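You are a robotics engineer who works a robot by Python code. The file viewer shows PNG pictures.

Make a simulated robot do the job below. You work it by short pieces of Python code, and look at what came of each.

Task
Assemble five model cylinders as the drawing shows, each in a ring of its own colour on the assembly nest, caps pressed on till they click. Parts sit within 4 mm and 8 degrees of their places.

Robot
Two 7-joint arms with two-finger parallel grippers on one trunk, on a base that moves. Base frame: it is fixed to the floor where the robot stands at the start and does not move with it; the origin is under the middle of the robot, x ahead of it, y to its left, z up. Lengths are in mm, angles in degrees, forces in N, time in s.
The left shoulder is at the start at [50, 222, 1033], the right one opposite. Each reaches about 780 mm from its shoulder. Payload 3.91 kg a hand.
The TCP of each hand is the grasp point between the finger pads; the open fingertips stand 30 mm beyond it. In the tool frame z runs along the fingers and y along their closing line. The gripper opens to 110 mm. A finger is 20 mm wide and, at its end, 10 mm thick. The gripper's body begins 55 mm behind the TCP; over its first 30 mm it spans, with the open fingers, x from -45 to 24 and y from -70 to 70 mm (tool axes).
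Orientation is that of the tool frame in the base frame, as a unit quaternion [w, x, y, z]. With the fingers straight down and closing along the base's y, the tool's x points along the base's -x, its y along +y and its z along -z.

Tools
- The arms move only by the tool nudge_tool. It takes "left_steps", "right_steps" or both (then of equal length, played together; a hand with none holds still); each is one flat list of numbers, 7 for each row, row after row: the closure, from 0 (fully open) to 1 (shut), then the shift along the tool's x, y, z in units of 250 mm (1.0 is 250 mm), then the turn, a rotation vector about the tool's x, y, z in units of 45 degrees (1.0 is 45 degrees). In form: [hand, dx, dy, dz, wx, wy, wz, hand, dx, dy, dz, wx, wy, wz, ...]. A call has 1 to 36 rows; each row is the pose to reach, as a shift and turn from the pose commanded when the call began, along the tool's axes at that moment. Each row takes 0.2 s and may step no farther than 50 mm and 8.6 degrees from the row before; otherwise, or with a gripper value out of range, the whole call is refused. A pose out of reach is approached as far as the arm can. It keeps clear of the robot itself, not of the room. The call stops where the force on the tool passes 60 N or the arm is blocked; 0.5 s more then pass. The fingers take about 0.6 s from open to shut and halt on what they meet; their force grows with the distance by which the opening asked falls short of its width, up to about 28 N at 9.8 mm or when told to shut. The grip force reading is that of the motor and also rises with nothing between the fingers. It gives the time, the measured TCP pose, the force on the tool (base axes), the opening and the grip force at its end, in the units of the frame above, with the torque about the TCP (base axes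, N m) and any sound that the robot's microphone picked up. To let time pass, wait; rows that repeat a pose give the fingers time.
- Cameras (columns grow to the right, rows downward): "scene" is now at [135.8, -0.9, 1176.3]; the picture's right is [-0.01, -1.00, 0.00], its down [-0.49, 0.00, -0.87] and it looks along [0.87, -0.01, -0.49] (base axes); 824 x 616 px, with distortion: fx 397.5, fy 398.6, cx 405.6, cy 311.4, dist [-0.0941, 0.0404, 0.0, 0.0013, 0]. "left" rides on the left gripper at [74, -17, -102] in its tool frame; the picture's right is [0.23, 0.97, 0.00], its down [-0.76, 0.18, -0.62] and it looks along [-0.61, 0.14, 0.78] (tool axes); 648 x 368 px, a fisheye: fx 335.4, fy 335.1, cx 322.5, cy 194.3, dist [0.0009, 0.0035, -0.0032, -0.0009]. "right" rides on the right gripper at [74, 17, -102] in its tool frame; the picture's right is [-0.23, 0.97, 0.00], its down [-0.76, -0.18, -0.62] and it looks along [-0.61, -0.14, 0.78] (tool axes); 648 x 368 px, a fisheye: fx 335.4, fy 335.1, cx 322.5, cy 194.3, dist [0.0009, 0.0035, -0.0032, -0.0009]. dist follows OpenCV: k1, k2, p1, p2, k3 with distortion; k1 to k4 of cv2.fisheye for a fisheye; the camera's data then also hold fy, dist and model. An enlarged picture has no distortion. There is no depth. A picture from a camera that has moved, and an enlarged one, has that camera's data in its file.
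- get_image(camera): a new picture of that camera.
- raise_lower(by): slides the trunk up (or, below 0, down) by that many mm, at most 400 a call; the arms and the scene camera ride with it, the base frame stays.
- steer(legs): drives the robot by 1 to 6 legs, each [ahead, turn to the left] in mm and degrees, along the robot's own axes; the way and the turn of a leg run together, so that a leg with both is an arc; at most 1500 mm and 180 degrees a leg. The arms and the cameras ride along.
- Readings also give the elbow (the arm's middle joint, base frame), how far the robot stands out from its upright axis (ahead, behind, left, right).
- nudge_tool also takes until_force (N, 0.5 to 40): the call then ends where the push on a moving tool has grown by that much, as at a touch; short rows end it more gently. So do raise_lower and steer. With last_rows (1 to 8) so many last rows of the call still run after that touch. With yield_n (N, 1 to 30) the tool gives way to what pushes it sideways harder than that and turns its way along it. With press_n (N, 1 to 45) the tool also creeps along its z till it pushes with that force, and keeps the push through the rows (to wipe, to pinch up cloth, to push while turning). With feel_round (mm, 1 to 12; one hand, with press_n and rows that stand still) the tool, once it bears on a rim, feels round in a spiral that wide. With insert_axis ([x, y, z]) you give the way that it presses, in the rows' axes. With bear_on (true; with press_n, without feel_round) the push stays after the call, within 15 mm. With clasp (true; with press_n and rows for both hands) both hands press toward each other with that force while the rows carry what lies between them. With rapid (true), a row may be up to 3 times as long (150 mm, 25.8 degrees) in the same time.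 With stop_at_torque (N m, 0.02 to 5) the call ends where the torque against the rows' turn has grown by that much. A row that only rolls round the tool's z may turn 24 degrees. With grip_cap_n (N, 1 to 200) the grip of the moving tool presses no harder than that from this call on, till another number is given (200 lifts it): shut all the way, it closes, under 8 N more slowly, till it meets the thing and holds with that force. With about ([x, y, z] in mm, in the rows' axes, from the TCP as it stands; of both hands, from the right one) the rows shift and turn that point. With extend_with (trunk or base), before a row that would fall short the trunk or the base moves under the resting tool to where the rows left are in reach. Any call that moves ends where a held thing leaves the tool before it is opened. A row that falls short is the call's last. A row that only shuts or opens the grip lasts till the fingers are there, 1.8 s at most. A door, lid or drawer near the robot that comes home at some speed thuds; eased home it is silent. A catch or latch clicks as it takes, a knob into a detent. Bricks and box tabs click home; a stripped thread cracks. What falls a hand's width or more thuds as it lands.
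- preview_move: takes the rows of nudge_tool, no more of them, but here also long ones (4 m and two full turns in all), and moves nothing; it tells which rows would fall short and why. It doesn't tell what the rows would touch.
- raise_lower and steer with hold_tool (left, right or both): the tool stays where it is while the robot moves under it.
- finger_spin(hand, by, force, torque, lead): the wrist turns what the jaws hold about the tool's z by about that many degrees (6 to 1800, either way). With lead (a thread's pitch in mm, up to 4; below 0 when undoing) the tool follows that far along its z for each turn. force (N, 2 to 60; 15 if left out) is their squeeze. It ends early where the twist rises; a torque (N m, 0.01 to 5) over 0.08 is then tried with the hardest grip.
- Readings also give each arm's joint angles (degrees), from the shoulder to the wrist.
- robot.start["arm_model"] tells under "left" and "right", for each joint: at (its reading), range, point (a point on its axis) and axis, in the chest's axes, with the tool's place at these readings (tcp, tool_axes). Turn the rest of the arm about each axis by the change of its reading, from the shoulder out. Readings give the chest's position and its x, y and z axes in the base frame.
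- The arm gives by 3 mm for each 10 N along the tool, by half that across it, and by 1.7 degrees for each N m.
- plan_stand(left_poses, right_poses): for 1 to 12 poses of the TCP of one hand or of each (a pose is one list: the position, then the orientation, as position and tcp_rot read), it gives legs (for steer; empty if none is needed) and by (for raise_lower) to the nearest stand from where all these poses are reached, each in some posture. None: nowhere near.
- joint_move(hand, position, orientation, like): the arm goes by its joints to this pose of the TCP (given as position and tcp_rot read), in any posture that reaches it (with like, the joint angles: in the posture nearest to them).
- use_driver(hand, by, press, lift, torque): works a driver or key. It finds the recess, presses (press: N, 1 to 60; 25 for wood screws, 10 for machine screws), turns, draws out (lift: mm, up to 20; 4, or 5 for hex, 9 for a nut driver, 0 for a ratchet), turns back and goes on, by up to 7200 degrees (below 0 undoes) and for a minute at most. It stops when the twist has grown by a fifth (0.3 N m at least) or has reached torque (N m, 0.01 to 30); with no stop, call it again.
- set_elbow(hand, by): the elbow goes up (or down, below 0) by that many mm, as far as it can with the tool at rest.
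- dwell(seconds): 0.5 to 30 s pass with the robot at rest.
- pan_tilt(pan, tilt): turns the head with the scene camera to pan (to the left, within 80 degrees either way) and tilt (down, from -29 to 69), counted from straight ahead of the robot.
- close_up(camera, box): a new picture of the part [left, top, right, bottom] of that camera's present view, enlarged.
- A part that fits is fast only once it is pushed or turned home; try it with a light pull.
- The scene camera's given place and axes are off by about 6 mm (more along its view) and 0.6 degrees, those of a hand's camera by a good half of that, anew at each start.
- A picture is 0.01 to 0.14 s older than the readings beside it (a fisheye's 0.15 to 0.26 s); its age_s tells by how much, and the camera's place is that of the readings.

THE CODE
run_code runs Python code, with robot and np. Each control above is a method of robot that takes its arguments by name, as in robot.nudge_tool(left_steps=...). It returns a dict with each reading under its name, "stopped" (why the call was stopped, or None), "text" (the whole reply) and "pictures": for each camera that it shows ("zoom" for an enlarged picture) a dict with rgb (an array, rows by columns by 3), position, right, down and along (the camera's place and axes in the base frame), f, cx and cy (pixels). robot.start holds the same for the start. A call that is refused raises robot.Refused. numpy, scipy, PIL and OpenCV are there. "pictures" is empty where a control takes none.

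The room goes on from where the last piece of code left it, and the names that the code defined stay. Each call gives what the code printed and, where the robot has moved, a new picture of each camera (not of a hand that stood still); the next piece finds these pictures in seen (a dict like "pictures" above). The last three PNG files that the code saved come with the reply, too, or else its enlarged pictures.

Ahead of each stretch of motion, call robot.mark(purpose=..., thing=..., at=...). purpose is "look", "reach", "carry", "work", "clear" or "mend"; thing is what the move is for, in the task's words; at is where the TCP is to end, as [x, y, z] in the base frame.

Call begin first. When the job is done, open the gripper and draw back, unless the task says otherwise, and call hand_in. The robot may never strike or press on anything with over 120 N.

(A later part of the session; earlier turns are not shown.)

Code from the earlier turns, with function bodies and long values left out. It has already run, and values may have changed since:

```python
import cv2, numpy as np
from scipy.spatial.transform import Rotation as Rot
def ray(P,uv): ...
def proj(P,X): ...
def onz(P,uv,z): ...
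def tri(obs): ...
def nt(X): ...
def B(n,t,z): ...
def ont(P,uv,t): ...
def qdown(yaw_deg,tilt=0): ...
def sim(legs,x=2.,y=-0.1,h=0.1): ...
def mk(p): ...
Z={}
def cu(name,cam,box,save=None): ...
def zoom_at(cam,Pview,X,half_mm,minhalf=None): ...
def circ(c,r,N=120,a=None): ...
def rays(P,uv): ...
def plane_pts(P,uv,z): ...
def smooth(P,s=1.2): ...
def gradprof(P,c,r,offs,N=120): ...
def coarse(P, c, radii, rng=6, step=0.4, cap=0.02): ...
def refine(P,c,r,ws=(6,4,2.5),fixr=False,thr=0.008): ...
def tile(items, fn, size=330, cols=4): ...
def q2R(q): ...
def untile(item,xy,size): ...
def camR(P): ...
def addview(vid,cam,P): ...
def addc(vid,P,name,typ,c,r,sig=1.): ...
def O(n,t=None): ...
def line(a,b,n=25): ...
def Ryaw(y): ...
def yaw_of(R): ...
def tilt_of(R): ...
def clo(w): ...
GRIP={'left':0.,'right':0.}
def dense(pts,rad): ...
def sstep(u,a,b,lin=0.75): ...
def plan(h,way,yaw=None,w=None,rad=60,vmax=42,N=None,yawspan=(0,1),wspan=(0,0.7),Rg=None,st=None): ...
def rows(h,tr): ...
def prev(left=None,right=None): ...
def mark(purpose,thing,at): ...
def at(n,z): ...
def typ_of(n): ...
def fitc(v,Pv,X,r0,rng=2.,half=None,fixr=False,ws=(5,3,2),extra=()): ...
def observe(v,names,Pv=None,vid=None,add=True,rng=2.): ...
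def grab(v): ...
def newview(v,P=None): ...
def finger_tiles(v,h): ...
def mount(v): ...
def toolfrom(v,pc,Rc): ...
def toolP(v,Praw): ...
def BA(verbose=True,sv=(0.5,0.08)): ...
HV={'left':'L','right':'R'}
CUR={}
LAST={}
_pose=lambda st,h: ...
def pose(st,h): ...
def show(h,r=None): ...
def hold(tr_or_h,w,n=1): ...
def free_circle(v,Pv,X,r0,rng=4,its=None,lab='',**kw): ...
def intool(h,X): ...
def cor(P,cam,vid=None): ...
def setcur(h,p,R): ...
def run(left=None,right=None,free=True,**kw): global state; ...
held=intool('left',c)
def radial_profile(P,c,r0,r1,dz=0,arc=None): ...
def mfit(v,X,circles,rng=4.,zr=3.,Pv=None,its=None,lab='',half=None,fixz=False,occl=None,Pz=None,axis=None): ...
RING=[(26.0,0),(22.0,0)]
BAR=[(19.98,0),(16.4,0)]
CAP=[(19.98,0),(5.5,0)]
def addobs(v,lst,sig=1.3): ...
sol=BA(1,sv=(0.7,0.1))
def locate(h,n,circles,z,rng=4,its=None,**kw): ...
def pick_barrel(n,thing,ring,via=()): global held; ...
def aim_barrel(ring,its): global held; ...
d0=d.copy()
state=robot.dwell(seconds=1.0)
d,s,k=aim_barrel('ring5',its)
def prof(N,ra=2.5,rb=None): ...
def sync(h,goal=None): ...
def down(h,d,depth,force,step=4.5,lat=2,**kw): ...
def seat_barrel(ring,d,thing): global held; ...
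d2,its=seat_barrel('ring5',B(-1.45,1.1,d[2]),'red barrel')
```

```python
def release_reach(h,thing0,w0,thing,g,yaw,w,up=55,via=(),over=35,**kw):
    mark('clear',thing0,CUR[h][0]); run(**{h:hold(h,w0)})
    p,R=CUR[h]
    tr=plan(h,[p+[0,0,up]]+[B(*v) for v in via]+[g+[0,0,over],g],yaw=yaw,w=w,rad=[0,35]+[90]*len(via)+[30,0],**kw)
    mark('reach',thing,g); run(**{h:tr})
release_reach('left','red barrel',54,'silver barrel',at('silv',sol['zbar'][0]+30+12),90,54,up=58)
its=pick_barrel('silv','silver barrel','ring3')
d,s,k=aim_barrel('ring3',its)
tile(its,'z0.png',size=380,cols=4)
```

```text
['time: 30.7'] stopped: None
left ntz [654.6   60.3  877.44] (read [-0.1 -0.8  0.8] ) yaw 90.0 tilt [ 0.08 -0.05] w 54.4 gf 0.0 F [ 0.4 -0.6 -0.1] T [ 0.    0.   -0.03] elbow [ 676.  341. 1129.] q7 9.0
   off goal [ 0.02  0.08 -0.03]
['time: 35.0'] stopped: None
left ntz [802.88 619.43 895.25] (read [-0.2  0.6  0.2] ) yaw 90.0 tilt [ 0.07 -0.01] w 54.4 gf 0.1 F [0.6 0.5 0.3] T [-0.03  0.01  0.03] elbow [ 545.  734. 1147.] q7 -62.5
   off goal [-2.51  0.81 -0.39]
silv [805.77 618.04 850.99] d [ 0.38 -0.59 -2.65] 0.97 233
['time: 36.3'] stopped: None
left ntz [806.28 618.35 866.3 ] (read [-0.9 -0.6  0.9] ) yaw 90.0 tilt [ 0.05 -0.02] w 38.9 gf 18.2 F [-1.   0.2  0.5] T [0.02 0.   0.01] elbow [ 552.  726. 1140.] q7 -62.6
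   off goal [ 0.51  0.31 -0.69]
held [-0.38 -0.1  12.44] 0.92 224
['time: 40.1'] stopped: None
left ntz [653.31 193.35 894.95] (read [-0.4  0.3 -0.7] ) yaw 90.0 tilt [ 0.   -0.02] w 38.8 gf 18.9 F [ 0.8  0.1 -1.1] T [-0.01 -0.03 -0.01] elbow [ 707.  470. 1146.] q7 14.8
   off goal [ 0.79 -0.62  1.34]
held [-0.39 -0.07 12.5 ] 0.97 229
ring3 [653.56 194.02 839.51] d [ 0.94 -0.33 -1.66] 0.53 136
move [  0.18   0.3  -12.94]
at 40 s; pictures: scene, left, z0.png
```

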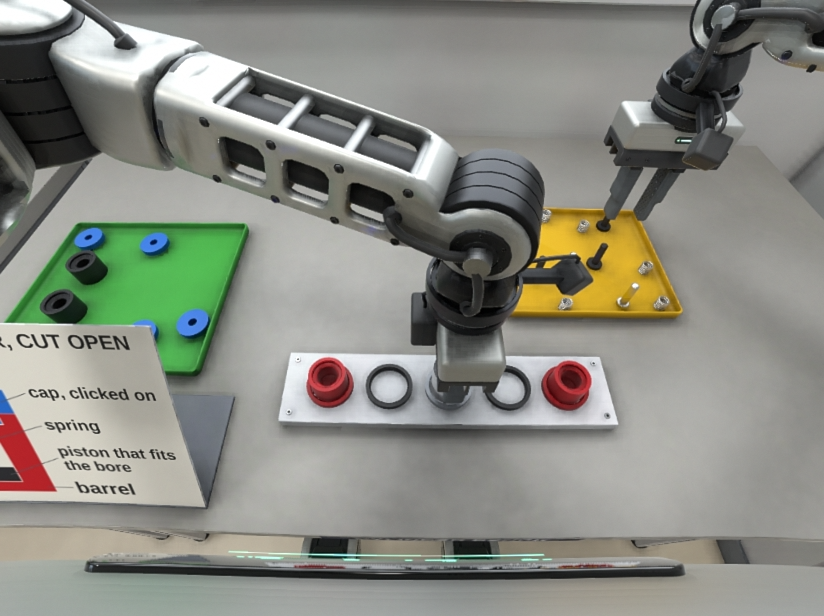

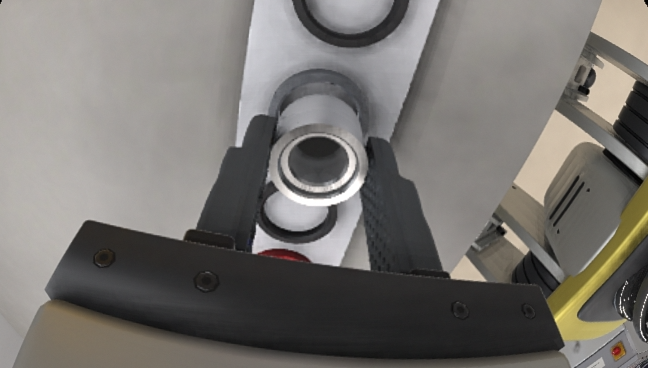

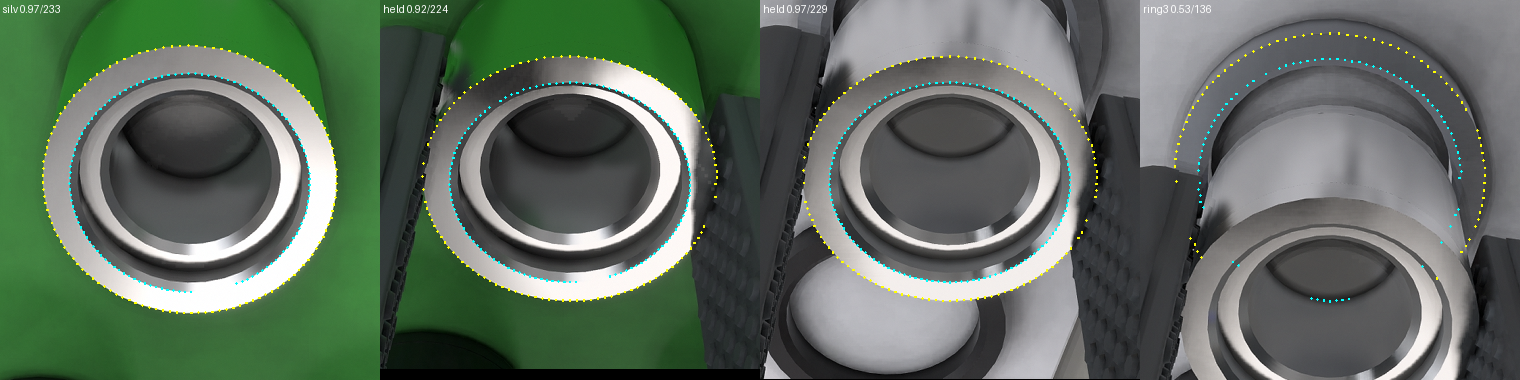

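```python
its=[]
print('age',LAST['left']['age_s'],nt(LAST['left']['position']))
a,_,_=locate('left','ring4',RING,840,its=its); pa=intool('left',a)
state=robot.dwell(seconds=0.5); sync('left'); show('left'); print('age',LAST['left']['age_s'],nt(LAST['left']['position']))
b,_,_=locate('left','ring4',RING,840,its=its); print('ring4 in tool',pa,intool('left',b))
d,s,k=aim_barrel('ring3',its)
tile(its,'z0.png',size=380,cols=4)
```

```text
age 0.186 [671.2  119.39 996.9 ]
ring4 [653.72 127.86 839.91] d [ 0.97 -0.55 -0.09] 0.63 156
left ntz [653.19 193.33 895.06] (read [-0.4  0.3 -0.7] ) yaw 90.0 tilt [-0.   -0.05] w 38.8 gf 19.1 F [ 0.4 -0.4 -1.4] T [ 0.01 -0.01  0.02] elbow [ 707.  470. 1146.] q7 14.8
age 0.197 [671.12 119.34 997.  ]
ring4 [653.67 127.87 841.31] d [ 0.92 -0.53  1.31] 0.61 155
ring4 in tool [65.47 -0.38 55.07] [65.42 -0.45 53.8 ]
held [-0.39 -0.07 12.51] 0.97 229
ring3 [653.42 194.15 840.5 ] d [ 0.8  -0.2  -0.67] 0.51 120
move [  0.16   0.46 -12.05]
at 41 s; pictures: scene, z0.png
```

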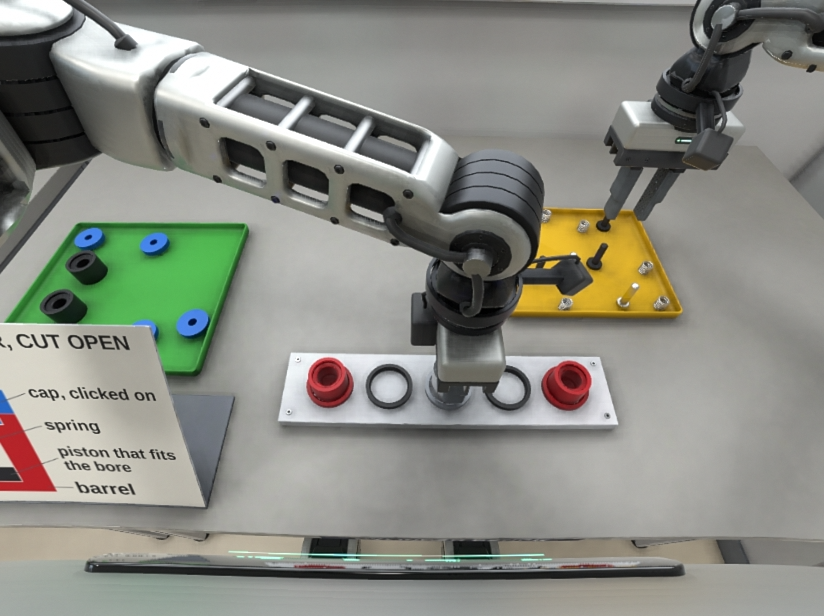

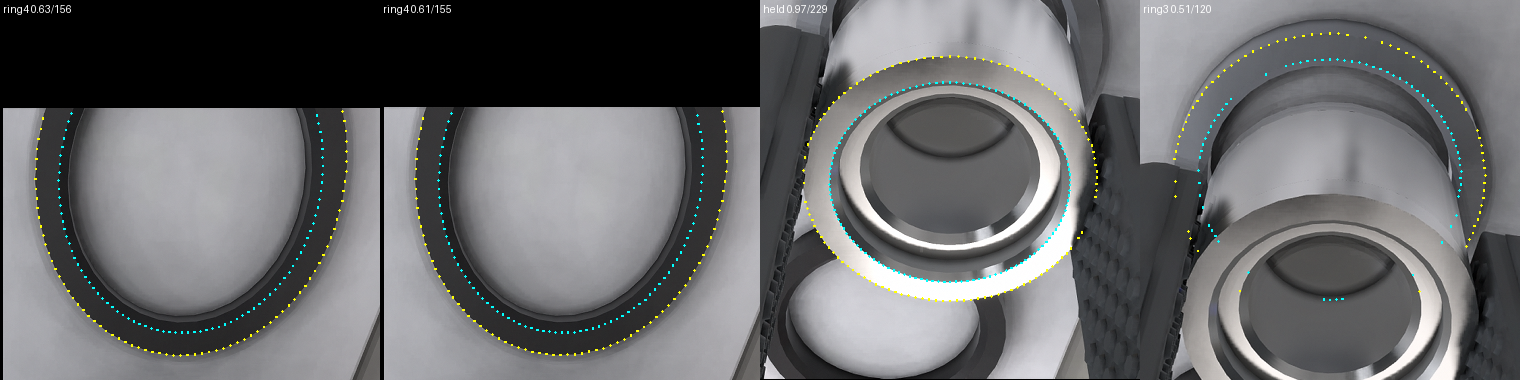

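```python
d2,its=seat_barrel('ring3',d,'silver barrel')
tile(its,'z0.png',size=380,cols=2)
```

```text
['time: 42.6', "stopped in row 6 (left hand): the force on the tool changed by as much as was asked; the commanded pose now lies on the row's line, as far along as the tool got"] stopped: stopped in row 6 (left hand): the force on the tool changed by as much as was asked; the commanded pose now lies on the row's line, as far along as the tool got
left ntz [653.41 194.22 875.49] (read [-0.8 -1.1  0.1] ) yaw 90.1 tilt [ 0.13 -0.08] w 38.8 gf 18.2 F [ 0.5 -0.5  0.5] T [-0.02 -0.02 -0.01] elbow [ 707.  468. 1132.] q7 14.8
   off goal [0.06 0.44 4.48]
held [-0.41 -0.09 12.45] 0.94 222
ring3 [653.53 201.51 837.92] d [ 0.91  7.17 -3.25] 0.63 86
move [-0.07  6.94  4.88]
depth in ring 4.9
at 43 s; pictures: scene, left, z0.png
```

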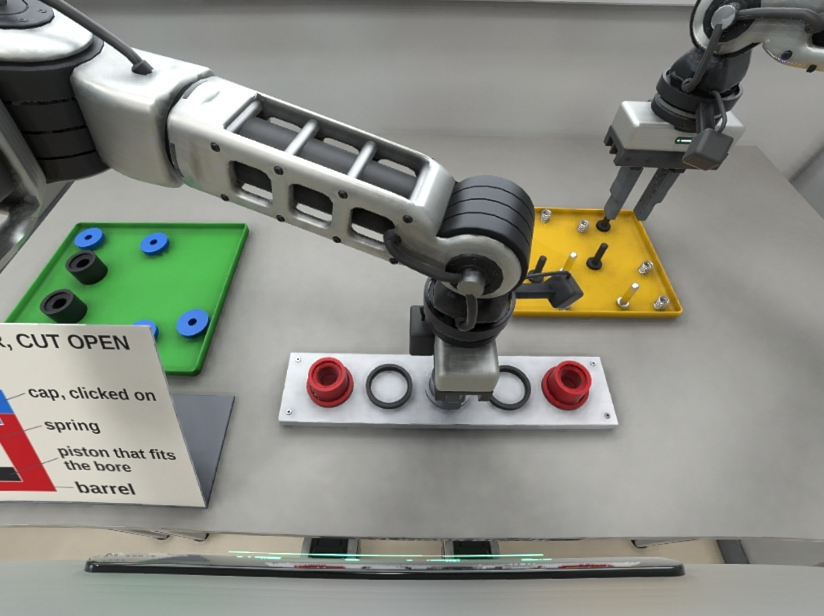

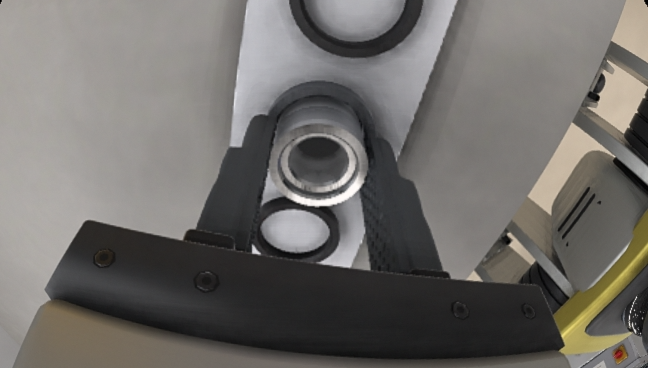

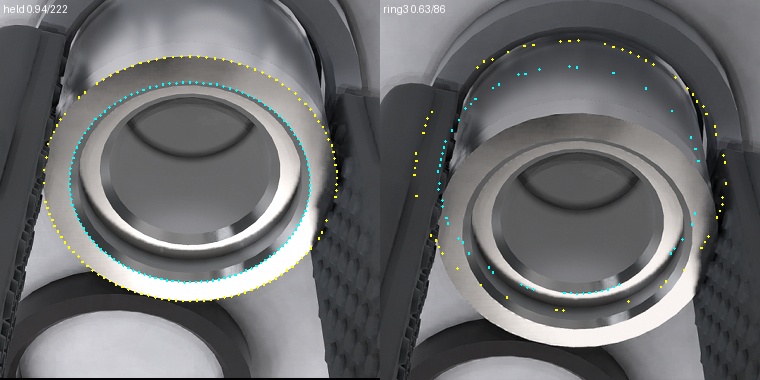

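```python
def occluder(h,cyls=(),world=()):
    """cyls: (x,y,r,z0,z1) in the tool frame; world: (centre,r,z0,z1)"""
    p,R=CUR[h]; w=state[h+'_grip_width']/2
    def f(P,X):
        o=P['position']; s=np.linspace(0.35,0.985,130)
        W=o+(X-o)[:,None,:]*s[None,:,None]; T=(W-p)@R
        m=(np.abs(T[...,0])<11)&(np.abs(T[...,1])>w-0.5)&(np.abs(T[...,1])<w+np.where(T[...,2]>10,12,19))&(T[...,2]<31)&(T[...,2]>-56)
        m|=(T[...,0]<25)&(T[...,0]>-45)&(np.abs(T[...,1])<60)&(T[...,2]<-54)&(T[...,2]>-100)
        for x,y,r_,z0,z1 in cyls: m|=(np.hypot(T[...,0]-x,T[...,1]-y)<r_+0.7)&(T[...,2]>z0)&(T[...,2]<z1+0.5)
        for c_,r_,z0,z1 in world: m|=(np.hypot(W[...,0]-c_[0],W[...,1]-c_[1])<r_+0.7)&(W[...,2]>z0)&(W[...,2]<z1+0.5)
        return m.any(1)
    return f
def aim_barrel(ring,its):
    global held
    p,R=CUR['left']; c,s,k=mfit('L',p+R@held,BAR,rng=1.5,zr=1,its=its,lab='held'); held=intool('left',c); print('held',held,s,k)
    cr,s,k=locate('left',ring,RING,sol['zring'][0]-0.5,rng=3.5,zr=2,its=its,occl=occluder('left',[(held[0],held[1],20,held[2],held[2]+30)]))
    d=cr-(c+R@[0,0,30]); print('move',nt(d)); return d,s,k
def pick_barrel(n,thing,ring,via=()):
    global held
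    its=[]; c,s,k=locate('left',n,BAR,sol['zbar'][0],its=its); assert s>0.6 and k>150
    g=np.r_[c[:2],sol['zbar'][0]+15]; p,R=CUR['left']
    tl=plan('left',[np.r_[g[:2],p[2]-10],g],vmax=16,rad=6)
    mark('reach',thing,g); run(tl+hold(tl,32))
    assert 37.5<state['left_grip_width']<40.5
    p,R=CUR['left']; c,s,k=mfit('L',p+R@[0,0,15],BAR,rng=3,its=its,lab='held'); held=intool('left',c); print('held',held,s,k)
    g=at(ring,sol['zring'][0]+9+30+held[2])-np.r_[(Ryaw(90)@held)[:2],0]
    tl=plan('left',[p+[0,0,62]]+[B(*v) for v in via]+[g+[0,0,42],g],yaw=90,rad=[0,40]+[80]*len(via)+[22,0])
    mark('carry',thing,g); run(tl)
    return its
release_reach('left','silver barrel',54,'black barrel',at('blkA',sol['zbar'][0]+30+12),90,54,up=60)
its=[]
for n in ['cap5','cap4']: locate('left',n,CAP,sol['zcap'][0],its=its,occl=occluder('left'))
Pz=cor(zoom_at('left',cor(LAST['left'],'L'),B(892,742,835),40),'L'); Z['c5']=Pz
its.append((Pz,B(892,742,835),40,[np.vstack([proj(Pz,line(B(911,690,836),B(911,761,836))),proj(Pz,line(B(840,761,836),B(911,761,836)))])],'corner'))
tile(its,'z0.png',size=500,cols=3)
```

```text
['time: 43.1'] stopped: None
left ntz [653.35 194.31 875.39] (read [-0.8 -1.1  0.1] ) yaw 90.1 tilt [ 0.13 -0.08] w 54.0 gf 0.0 F [-0.5  0.4 -0.2] T [-0.03 -0.02 -0.02] elbow [ 704.  469. 1136.] q7 14.9
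   off goal [-0.07  0.08 -0.1 ]
['time: 47.4'] stopped: None
left ntz [816.47 695.05 897.09] (read [ 0.3 -0.2 -0.6] ) yaw 90.0 tilt [ 0.01 -0.04] w 54.0 gf 0.1 F [ 1.3  0.2 -0.2] T [-0.04  0.01 -0.04] elbow [ 536.  737. 1145.] q7 -78.1
   off goal [-1.21 -0.98  1.45]
cap5 [881.79 727.38 834.72] d [ 0.07 -2.11 -0.19] 1.0 114
cap4 [871.71 618.2  834.48] d [-0.5  -2.59 -0.43] 0.32 73
at 47 s; pictures: scene, left, z0.png
```

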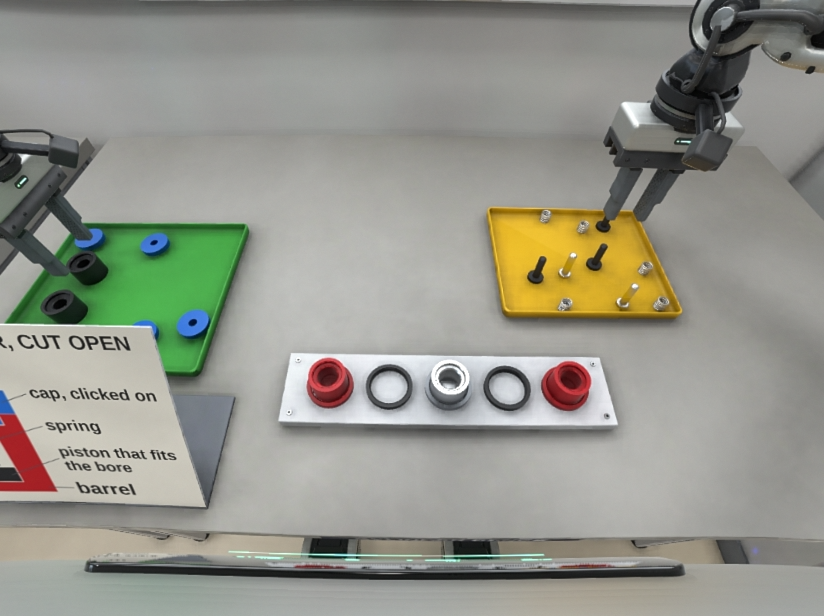

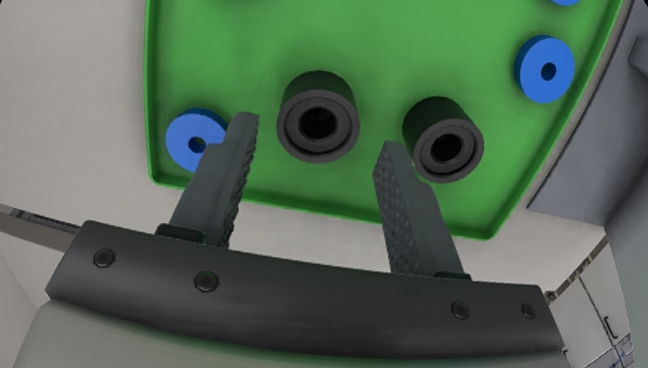

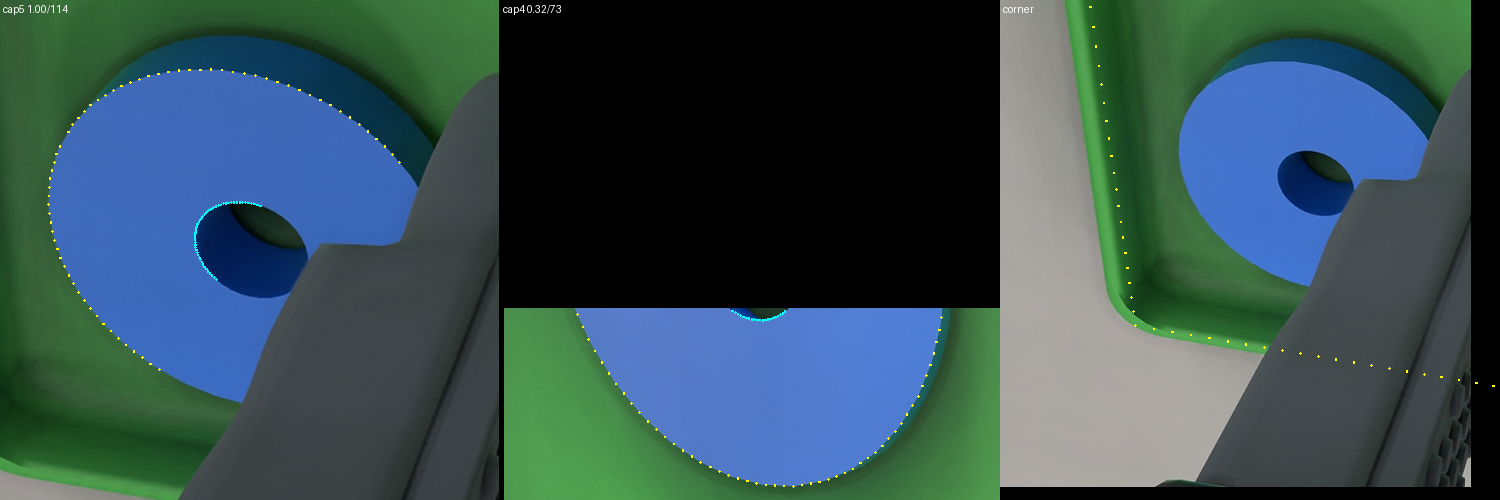

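```python
its=pick_barrel('blkA','black barrel','ring4')
d,s,k=aim_barrel('ring4',its)
tile(its,'z0.png',size=380,cols=4)
```

```text
blkA [817.26 693.76 853.83] d [-0.42 -2.27  0.19] 1.0 241
['time: 48.9'] stopped: None
left ntz [817.34 694.67 867.11] (read [-0.1 -0.  -0.4] ) yaw 90.0 tilt [ 0.01 -0.03] w 39.2 gf 19.4 F [-0.2 -0.4 -0.2] T [-0.02  0.03 -0.03] elbow [ 541.  734. 1133.] q7 -78.2
   off goal [ 0.08  0.91 -1.54]
held [-0.75 -0.03 13.13] 0.94 230
['time: 51.9', 'stopped in row 13 (left hand): the held thing left the tool; the commanded pose is now the measured one'] stopped: stopped in row 13 (left hand): the held thing left the tool; the commanded pose is now the measured one
left ntz [710.  323.1 934. ] (read [-0.4 -0.7 -0. ] ) yaw 90.2 tilt [-0.02  0.2 ] w 35.9 gf 0.3 F [-1.  -0.1 -0.2] T [-0.01  0.   -0.02] elbow [ 669.  605. 1167.] q7 -3.8
   off goal [ 57.28 195.46  40.69]
held [-3.07 -0.58 14.56] 0.17 36
Traceback (most recent call last):
  File "code42", line 17, in aim_barrel
    cr,s,k=locate('left',ring,RING,sol['zring'][0]-0.5,rng=3.5,zr=2,its=its,occl=occluder('left',[(held[0],held[1],20,held[2],held[2]+30)]))
           ~~~~~~^^^^^^^^^^^^^^^^^^^^^^^^^^^^^^^^^^^^^^^^^^^^^^^^^^^^^^^^^^^^^^^^^^^^^^^^^^^^^^^^^^^^^^^^^^^^^^^^^^^^^^^^^^^^^^^^^^^^^^^^^^^
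  File "code36", line 3, in locate
    c,s,k=mfit(HV[h],at(n,z),circles,rng=rng,its=its,lab=n,**kw); print(n,nt(c),'d',nt(c-at(n,z)),s,k); return c,s,k
          ~~~~^^^^^^^^^^^^^^^^^^^^^^^^^^^^^^^^^^^^^^^^^^^^^^^^^^
  File "code32", line 18, in mfit
    Pz=cor(zoom_at(CAM[v],cor(Pv,v),X,half or rmax+rng+5,minhalf=25),v)
           ~~~~~~~^^^^^^^^^^^^^^^^^^^^^^^^^^^^^^^^^^^^^^^^^^^^^^^^^^
  File "code11", line 13, in zoom_at
    return robot.close_up(camera=cam,box=[float(b) for b in box])['pictures']['zoom']
           ~~~~~~~~~~~~~~^^^^^^^^^^^^^^^^^^^^^^^^^^^^^^^^^^^^^^^^
Refused: -112.48359521198262 is not a number from 0 to 368
at 52 s; pictures: scene, left, 206_zoom.png, 209_zoom.png, 212_zoom.png
```

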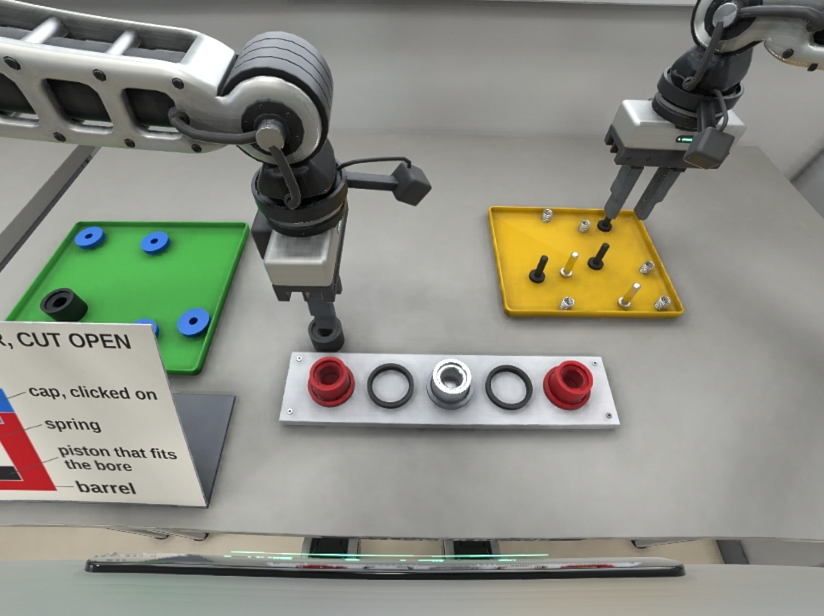

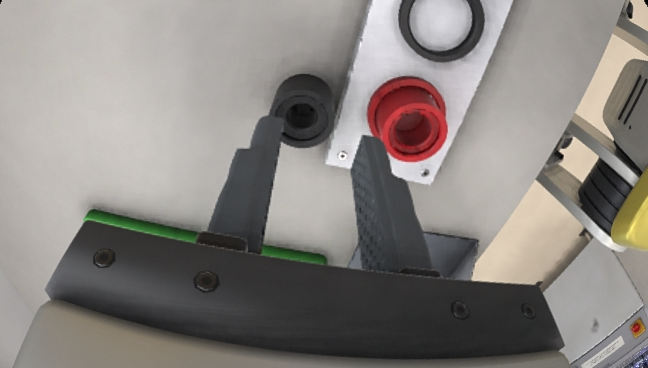

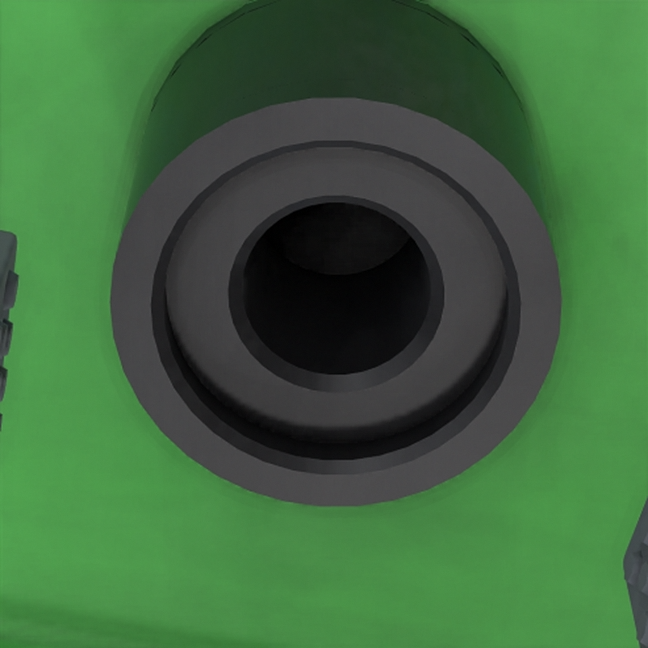

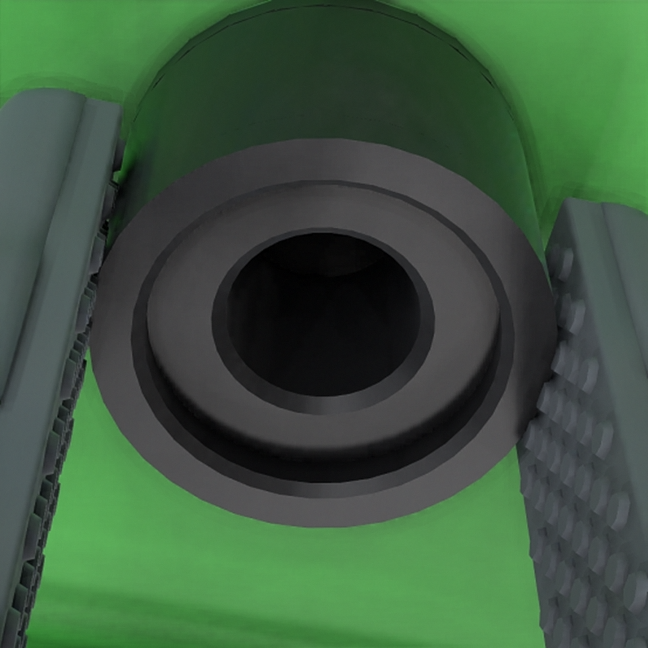

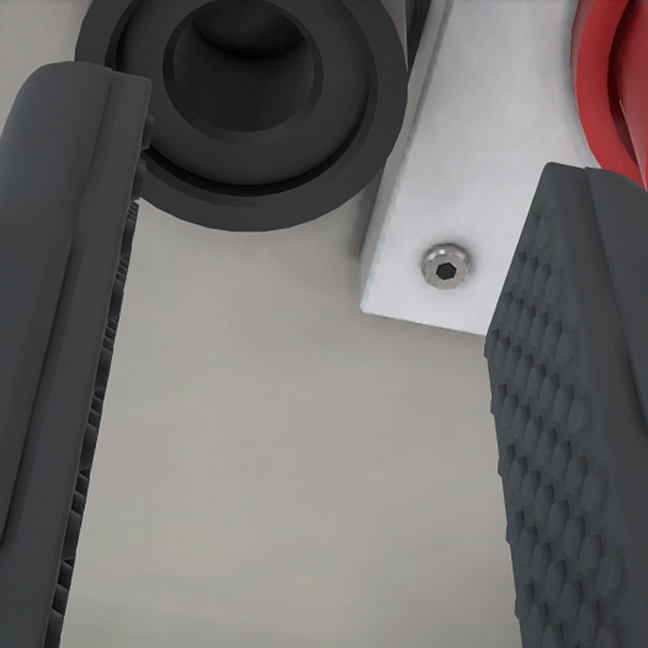

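```python
its=[]; state=robot.dwell(seconds=0.5); sync('left')
Ps=grab('S'); X0=onz(cor(LAST['left'],'L'),(305,114),851); print(nt(X0))
cb,s,k=mfit('L',X0,BAR,rng=4,its=its,lab='fallen',occl=occluder('left')); print('fallen',nt(cb),s,k)
c1,s,k=mfit('L',at('ring1',863),BAR,rng=3,its=its,lab='bar1',occl=occluder('left')); print('bar1',nt(c1),s,k)
for n in ['ring1','ring3','ring5']:
    c,s,k=mfit('S',at(n,863),BAR,rng=2,its=its,lab=n,Pv=Ps); print(n,nt(c),s,k)
c,s,k=mfit('S',cb,BAR,rng=2,its=its,lab='fallen',Pv=Ps); print(nt(c),s,k)
print('nest corner',nt(onz(cor(LAST['left'],'L'),(326,164),833.5)))
tile(its,'z0.png',size=450,cols=3)
```

```text
[716.13 334.83 851.  ]
fallen [718.13 340.08 849.99] 0.61 171
bar1 [653.11 326.01 863.9 ] 0.97 213
ring1 [653.24 326.57 862.91] 0.99 237
ring3 [652.96 194.82 863.2 ] 0.98 239
ring5 [654.    62.06 862.49] 0.97 240
[718.15 340.64 848.98] 0.74 170
nest corner [692.78 378.34 833.5 ]
at 52 s; pictures: scene, left, z0.png
```

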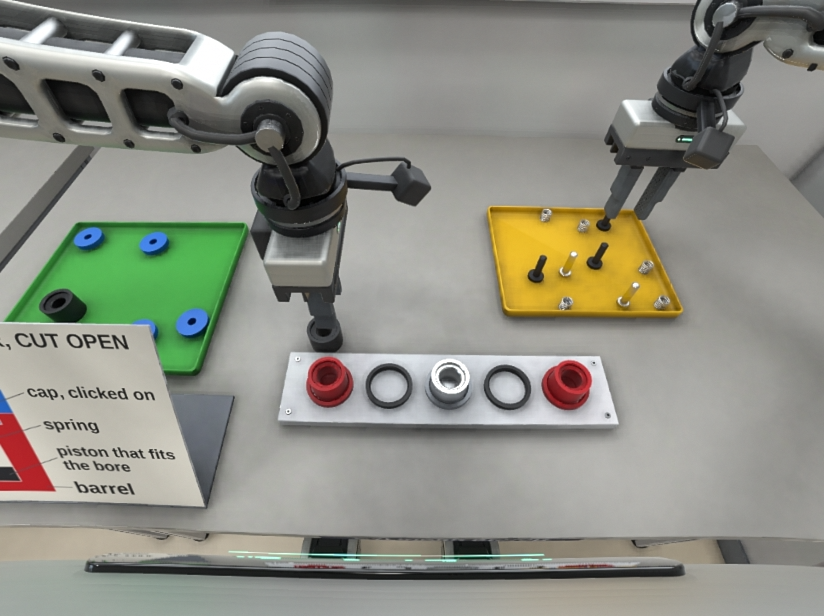

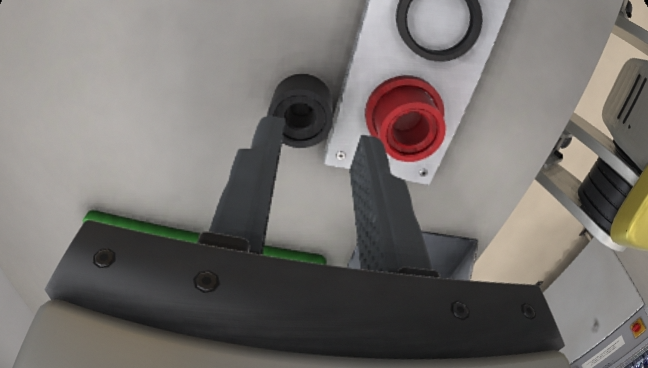

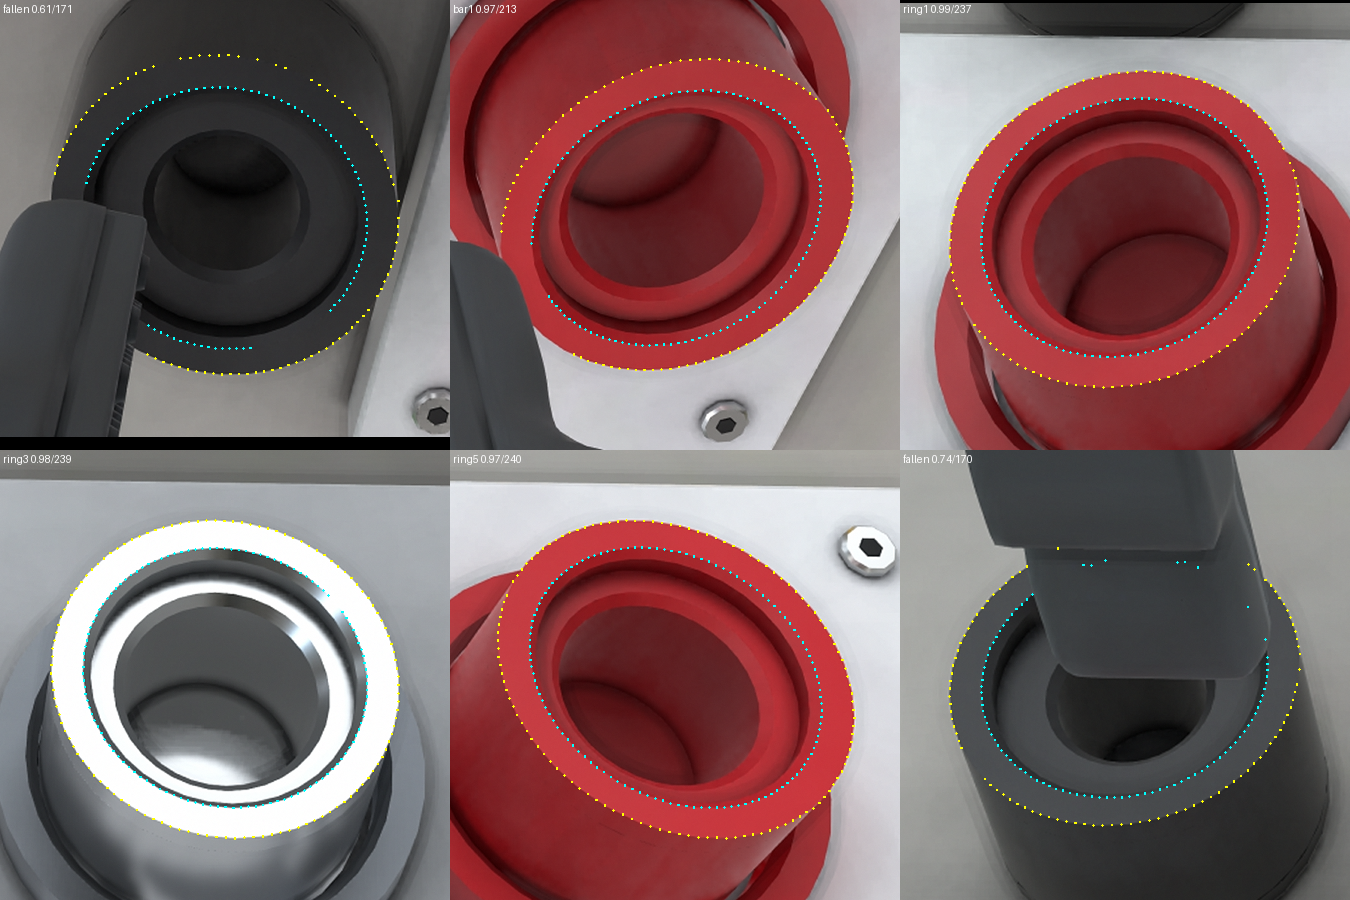

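```python
p,R=CUR['left']; g=np.r_[cb[:2],867.5]
tl=plan('left',[np.r_[g[:2],912],g],yaw=72,w=51,vmax=20,rad=20,yawspan=(0,0.6),wspan=(0,0.4))
mark('mend','black barrel',g); run(tl+hold(tl,0))
its=[];p,R=CUR['left']; c,s,k=mfit('L',p+R@[0,0,17],BAR,rng=3,its=its,lab='held'); held=intool('left',c); print('held',held,s,k)
tile(its,'z0.png',size=450,cols=1)
```

```text
['time: 54.8'] stopped: None
left ntz [718.91 340.27 868.08] (read [-0.4 -0.2 -0.2] ) yaw 72.0 tilt [ 0.   -0.16] w 39.1 gf 28.1 F [ 0.1 -1.  -0.6] T [-0.01  0.04  0.  ] elbow [ 665.  617. 1130.] q7 -24.9
   off goal [0.79 0.19 0.58]
held [ 0.31 -0.06 18.05] 0.73 205
at 55 s; pictures: scene, left, z0.png
```

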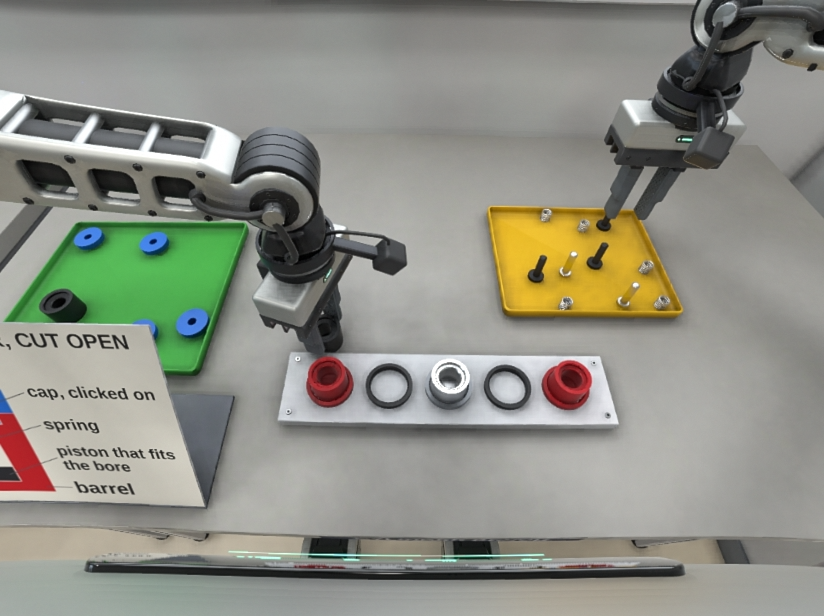

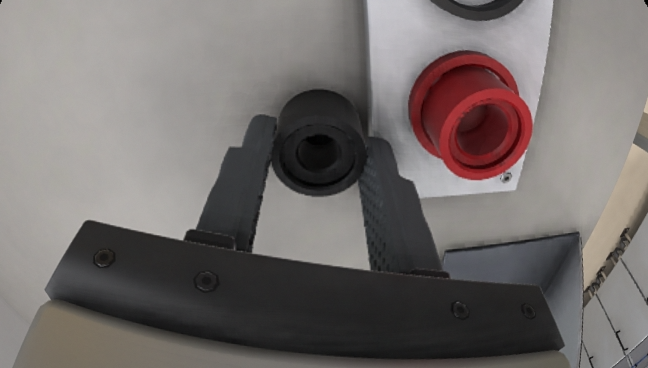

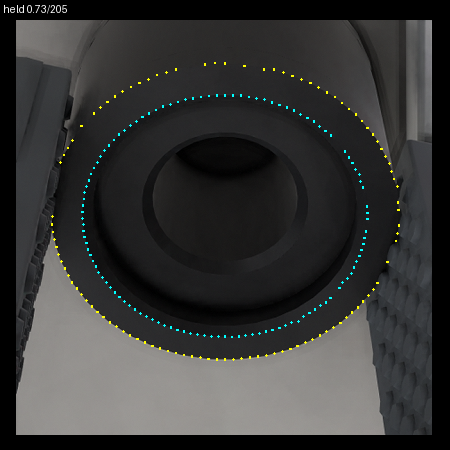

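```python
p,R=CUR['left']; g=at('ring4',850+30+held[2])-np.r_[(R@held)[:2],0]
tl=plan('left',[p+[0,0,68],g+[0,0,38],g],yaw=72,rad=[0,30,20,0],vmax=36)
mark('carry','black barrel',g); r=run(tl)
assert not r['stopped']
its=[];d,s,k=aim_barrel('ring4',its)
tile(its,'z0.png',size=380,cols=2)
```

```text
['time: 56.8', 'stopped in row 8 (left hand): the held thing left the tool; the commanded pose is now the measured one'] stopped: stopped in row 8 (left hand): the held thing left the tool; the commanded pose is now the measured one
left ntz [677.53 212.68 935.59] (read [-0.4 -0.5 -0.2] ) yaw 72.2 tilt [0.18 0.48] w 0.2 gf 21.0 F [-0.6 -0.2 -0.4] T [-0.02 -0.01  0.03] elbow [ 703.  494. 1166.] q7 -8.6
   off goal [24.75 83.91 37.54]
Traceback (most recent call last):
  File "code46", line 5, in <module>
    assert not r['stopped']
           ^^^^^^^^^^^^^^^^
AssertionError
at 57 s; pictures: scene, left
```

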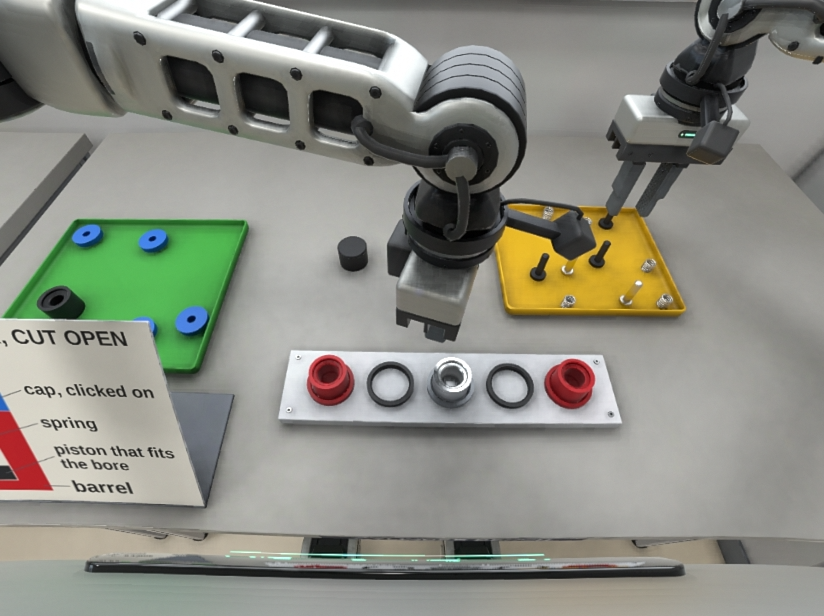

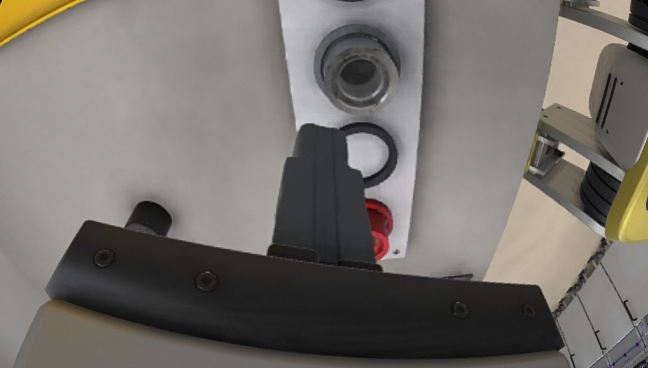

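```python
print(r['text'][-600:])
state=robot.dwell(seconds=0.5); sync('left'); GRIP['left']=1.0
Ps=grab('S'); X0=onz(cor(Ps,'S'),(353,246),850); print(nt(X0)); its=[]
Praw,P,cb,rr,e,rms=fitc('S',Ps,X0,19.3,rng=3,half=36); print(nt(cb),rr,len(e),rms)
its.append((P,cb-[0,0,12],36,[e,proj(P,circ(cb-[0,0,30],20,40))],'fallen'))
P=cor(zoom_at('left',cor(LAST['left'],'L'),cb-[0,0,15],36),'L'); its.append((P,cb-[0,0,12],36,[proj(P,circ(cb,20,40))],'left'))
for n in ['ring1','ring3','ring5']:
    c,s,k=mfit('S',at(n,863),BAR,rng=2,lab=n,Pv=Ps); print(n,nt(c),s,k)
tile(its,'z0.png',size=600,cols=2)
```

```text
0.01]
right_grip_width: 28.0
right_finger_force: 0.0
right_joint angles: [98.2, 51.5, -101.3, 91.1, -85.0, 84.9, -140.4]
right_elbow: [404.4, -505.4, 1162.7]
left joints allow a turn about the tool's z of: [160.0, -180.0]
trunk travel left (down, up): [-381.0, 102.0]
robot x, y, heading: [432.7, 2.6, -32.5]
stands out: [533.0, 293.0, 304.0, 509.0]
chest position: [435.6, 4.4, 1140.3]
chest axes: [[0.841, -0.541, 0.0], [0.541, 0.841, -0.0008], [0.0004, 0.0007, 1.0]]
head pan, tilt: [0.1, 56.0]
stopped in row 8 (left hand): the held thing left the tool; the commanded pose is now the measured one
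[846.6 316.7 850. ]
[845.58 319.64 850.  ] 19.662286681876182 99 0.06445740366098444
ring1 [653.43 326.54 862.81] 0.99 236
ring3 [653.18 194.71 863.01] 0.95 234
ring5 [654.03  62.01 862.56] 0.97 239
at 57 s; pictures: scene, z0.png
```

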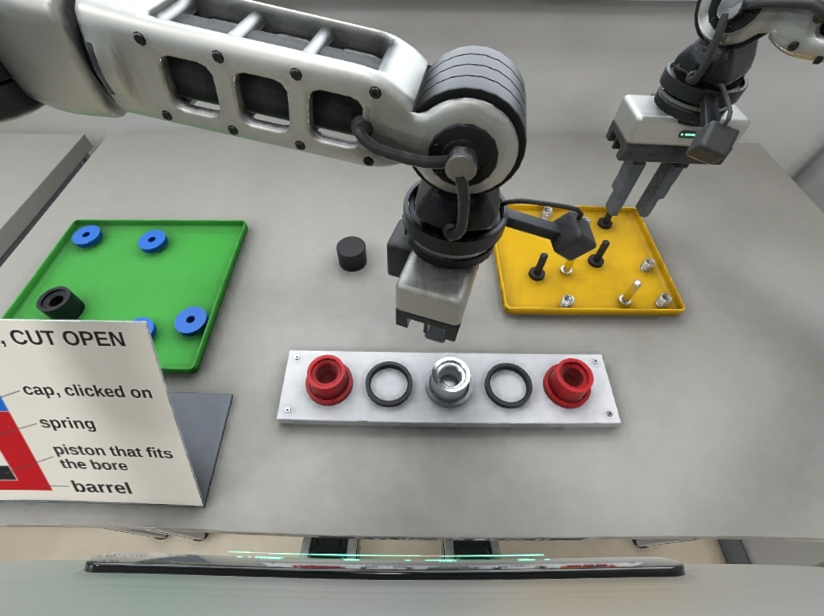

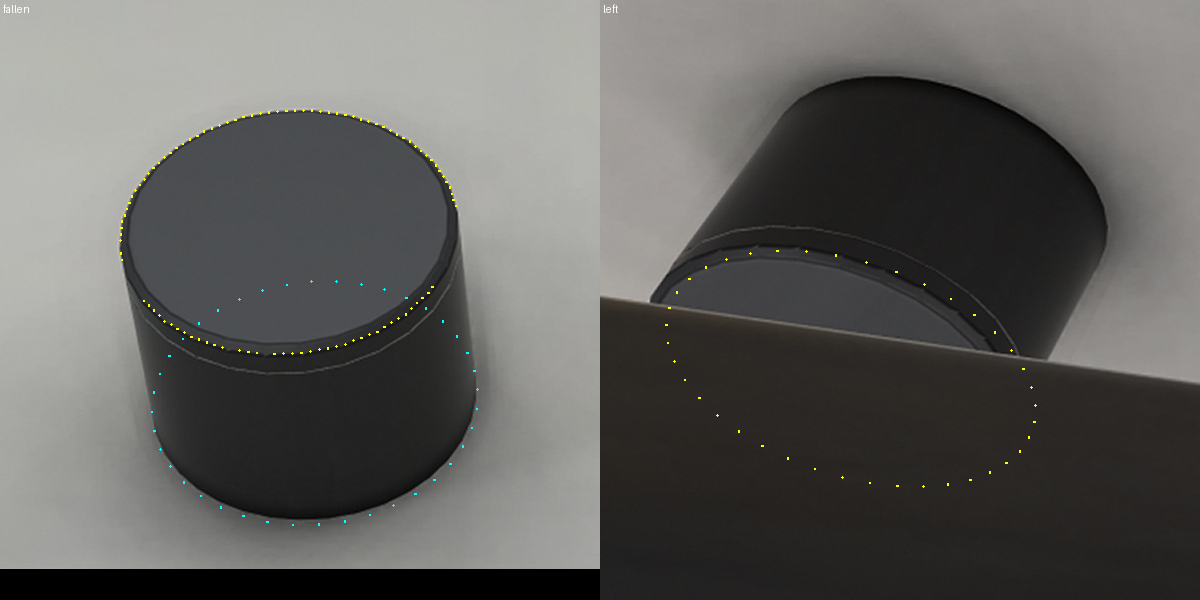

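```python
sol['ofall']=cb[:2].copy()
g=at('fall',850+30+12)
tl=plan('left',[g+[0,0,35],g],yaw=90,w=56,rad=30,wspan=(0,0.5))
mark('mend','black barrel',g); run(tl)
its=[]; BOT=[(19.0,0),(19.98,-1.0)]
c,s,k=locate('left','fall',BOT,850,its=its,zr=2)
tile(its,'z0.png',size=450,cols=1)
```

```text
['time: 59.5'] stopped: None
left ntz [845.57 318.45 891.29] (read [-0.5 -1.2  0.6] ) yaw 89.9 tilt [-0.01  0.08] w 56.1 gf 0.0 F [-0.2 -0.2 -0.7] T [0.03 0.02 0.02] elbow [ 693.  557. 1132.] q7 -29.2
   off goal [-0.01 -1.19 -0.71]
fall [846.68 319.66 847.45] d [ 1.1   0.02 -2.55] 0.94 151
at 60 s; pictures: scene, left, z0.png
```

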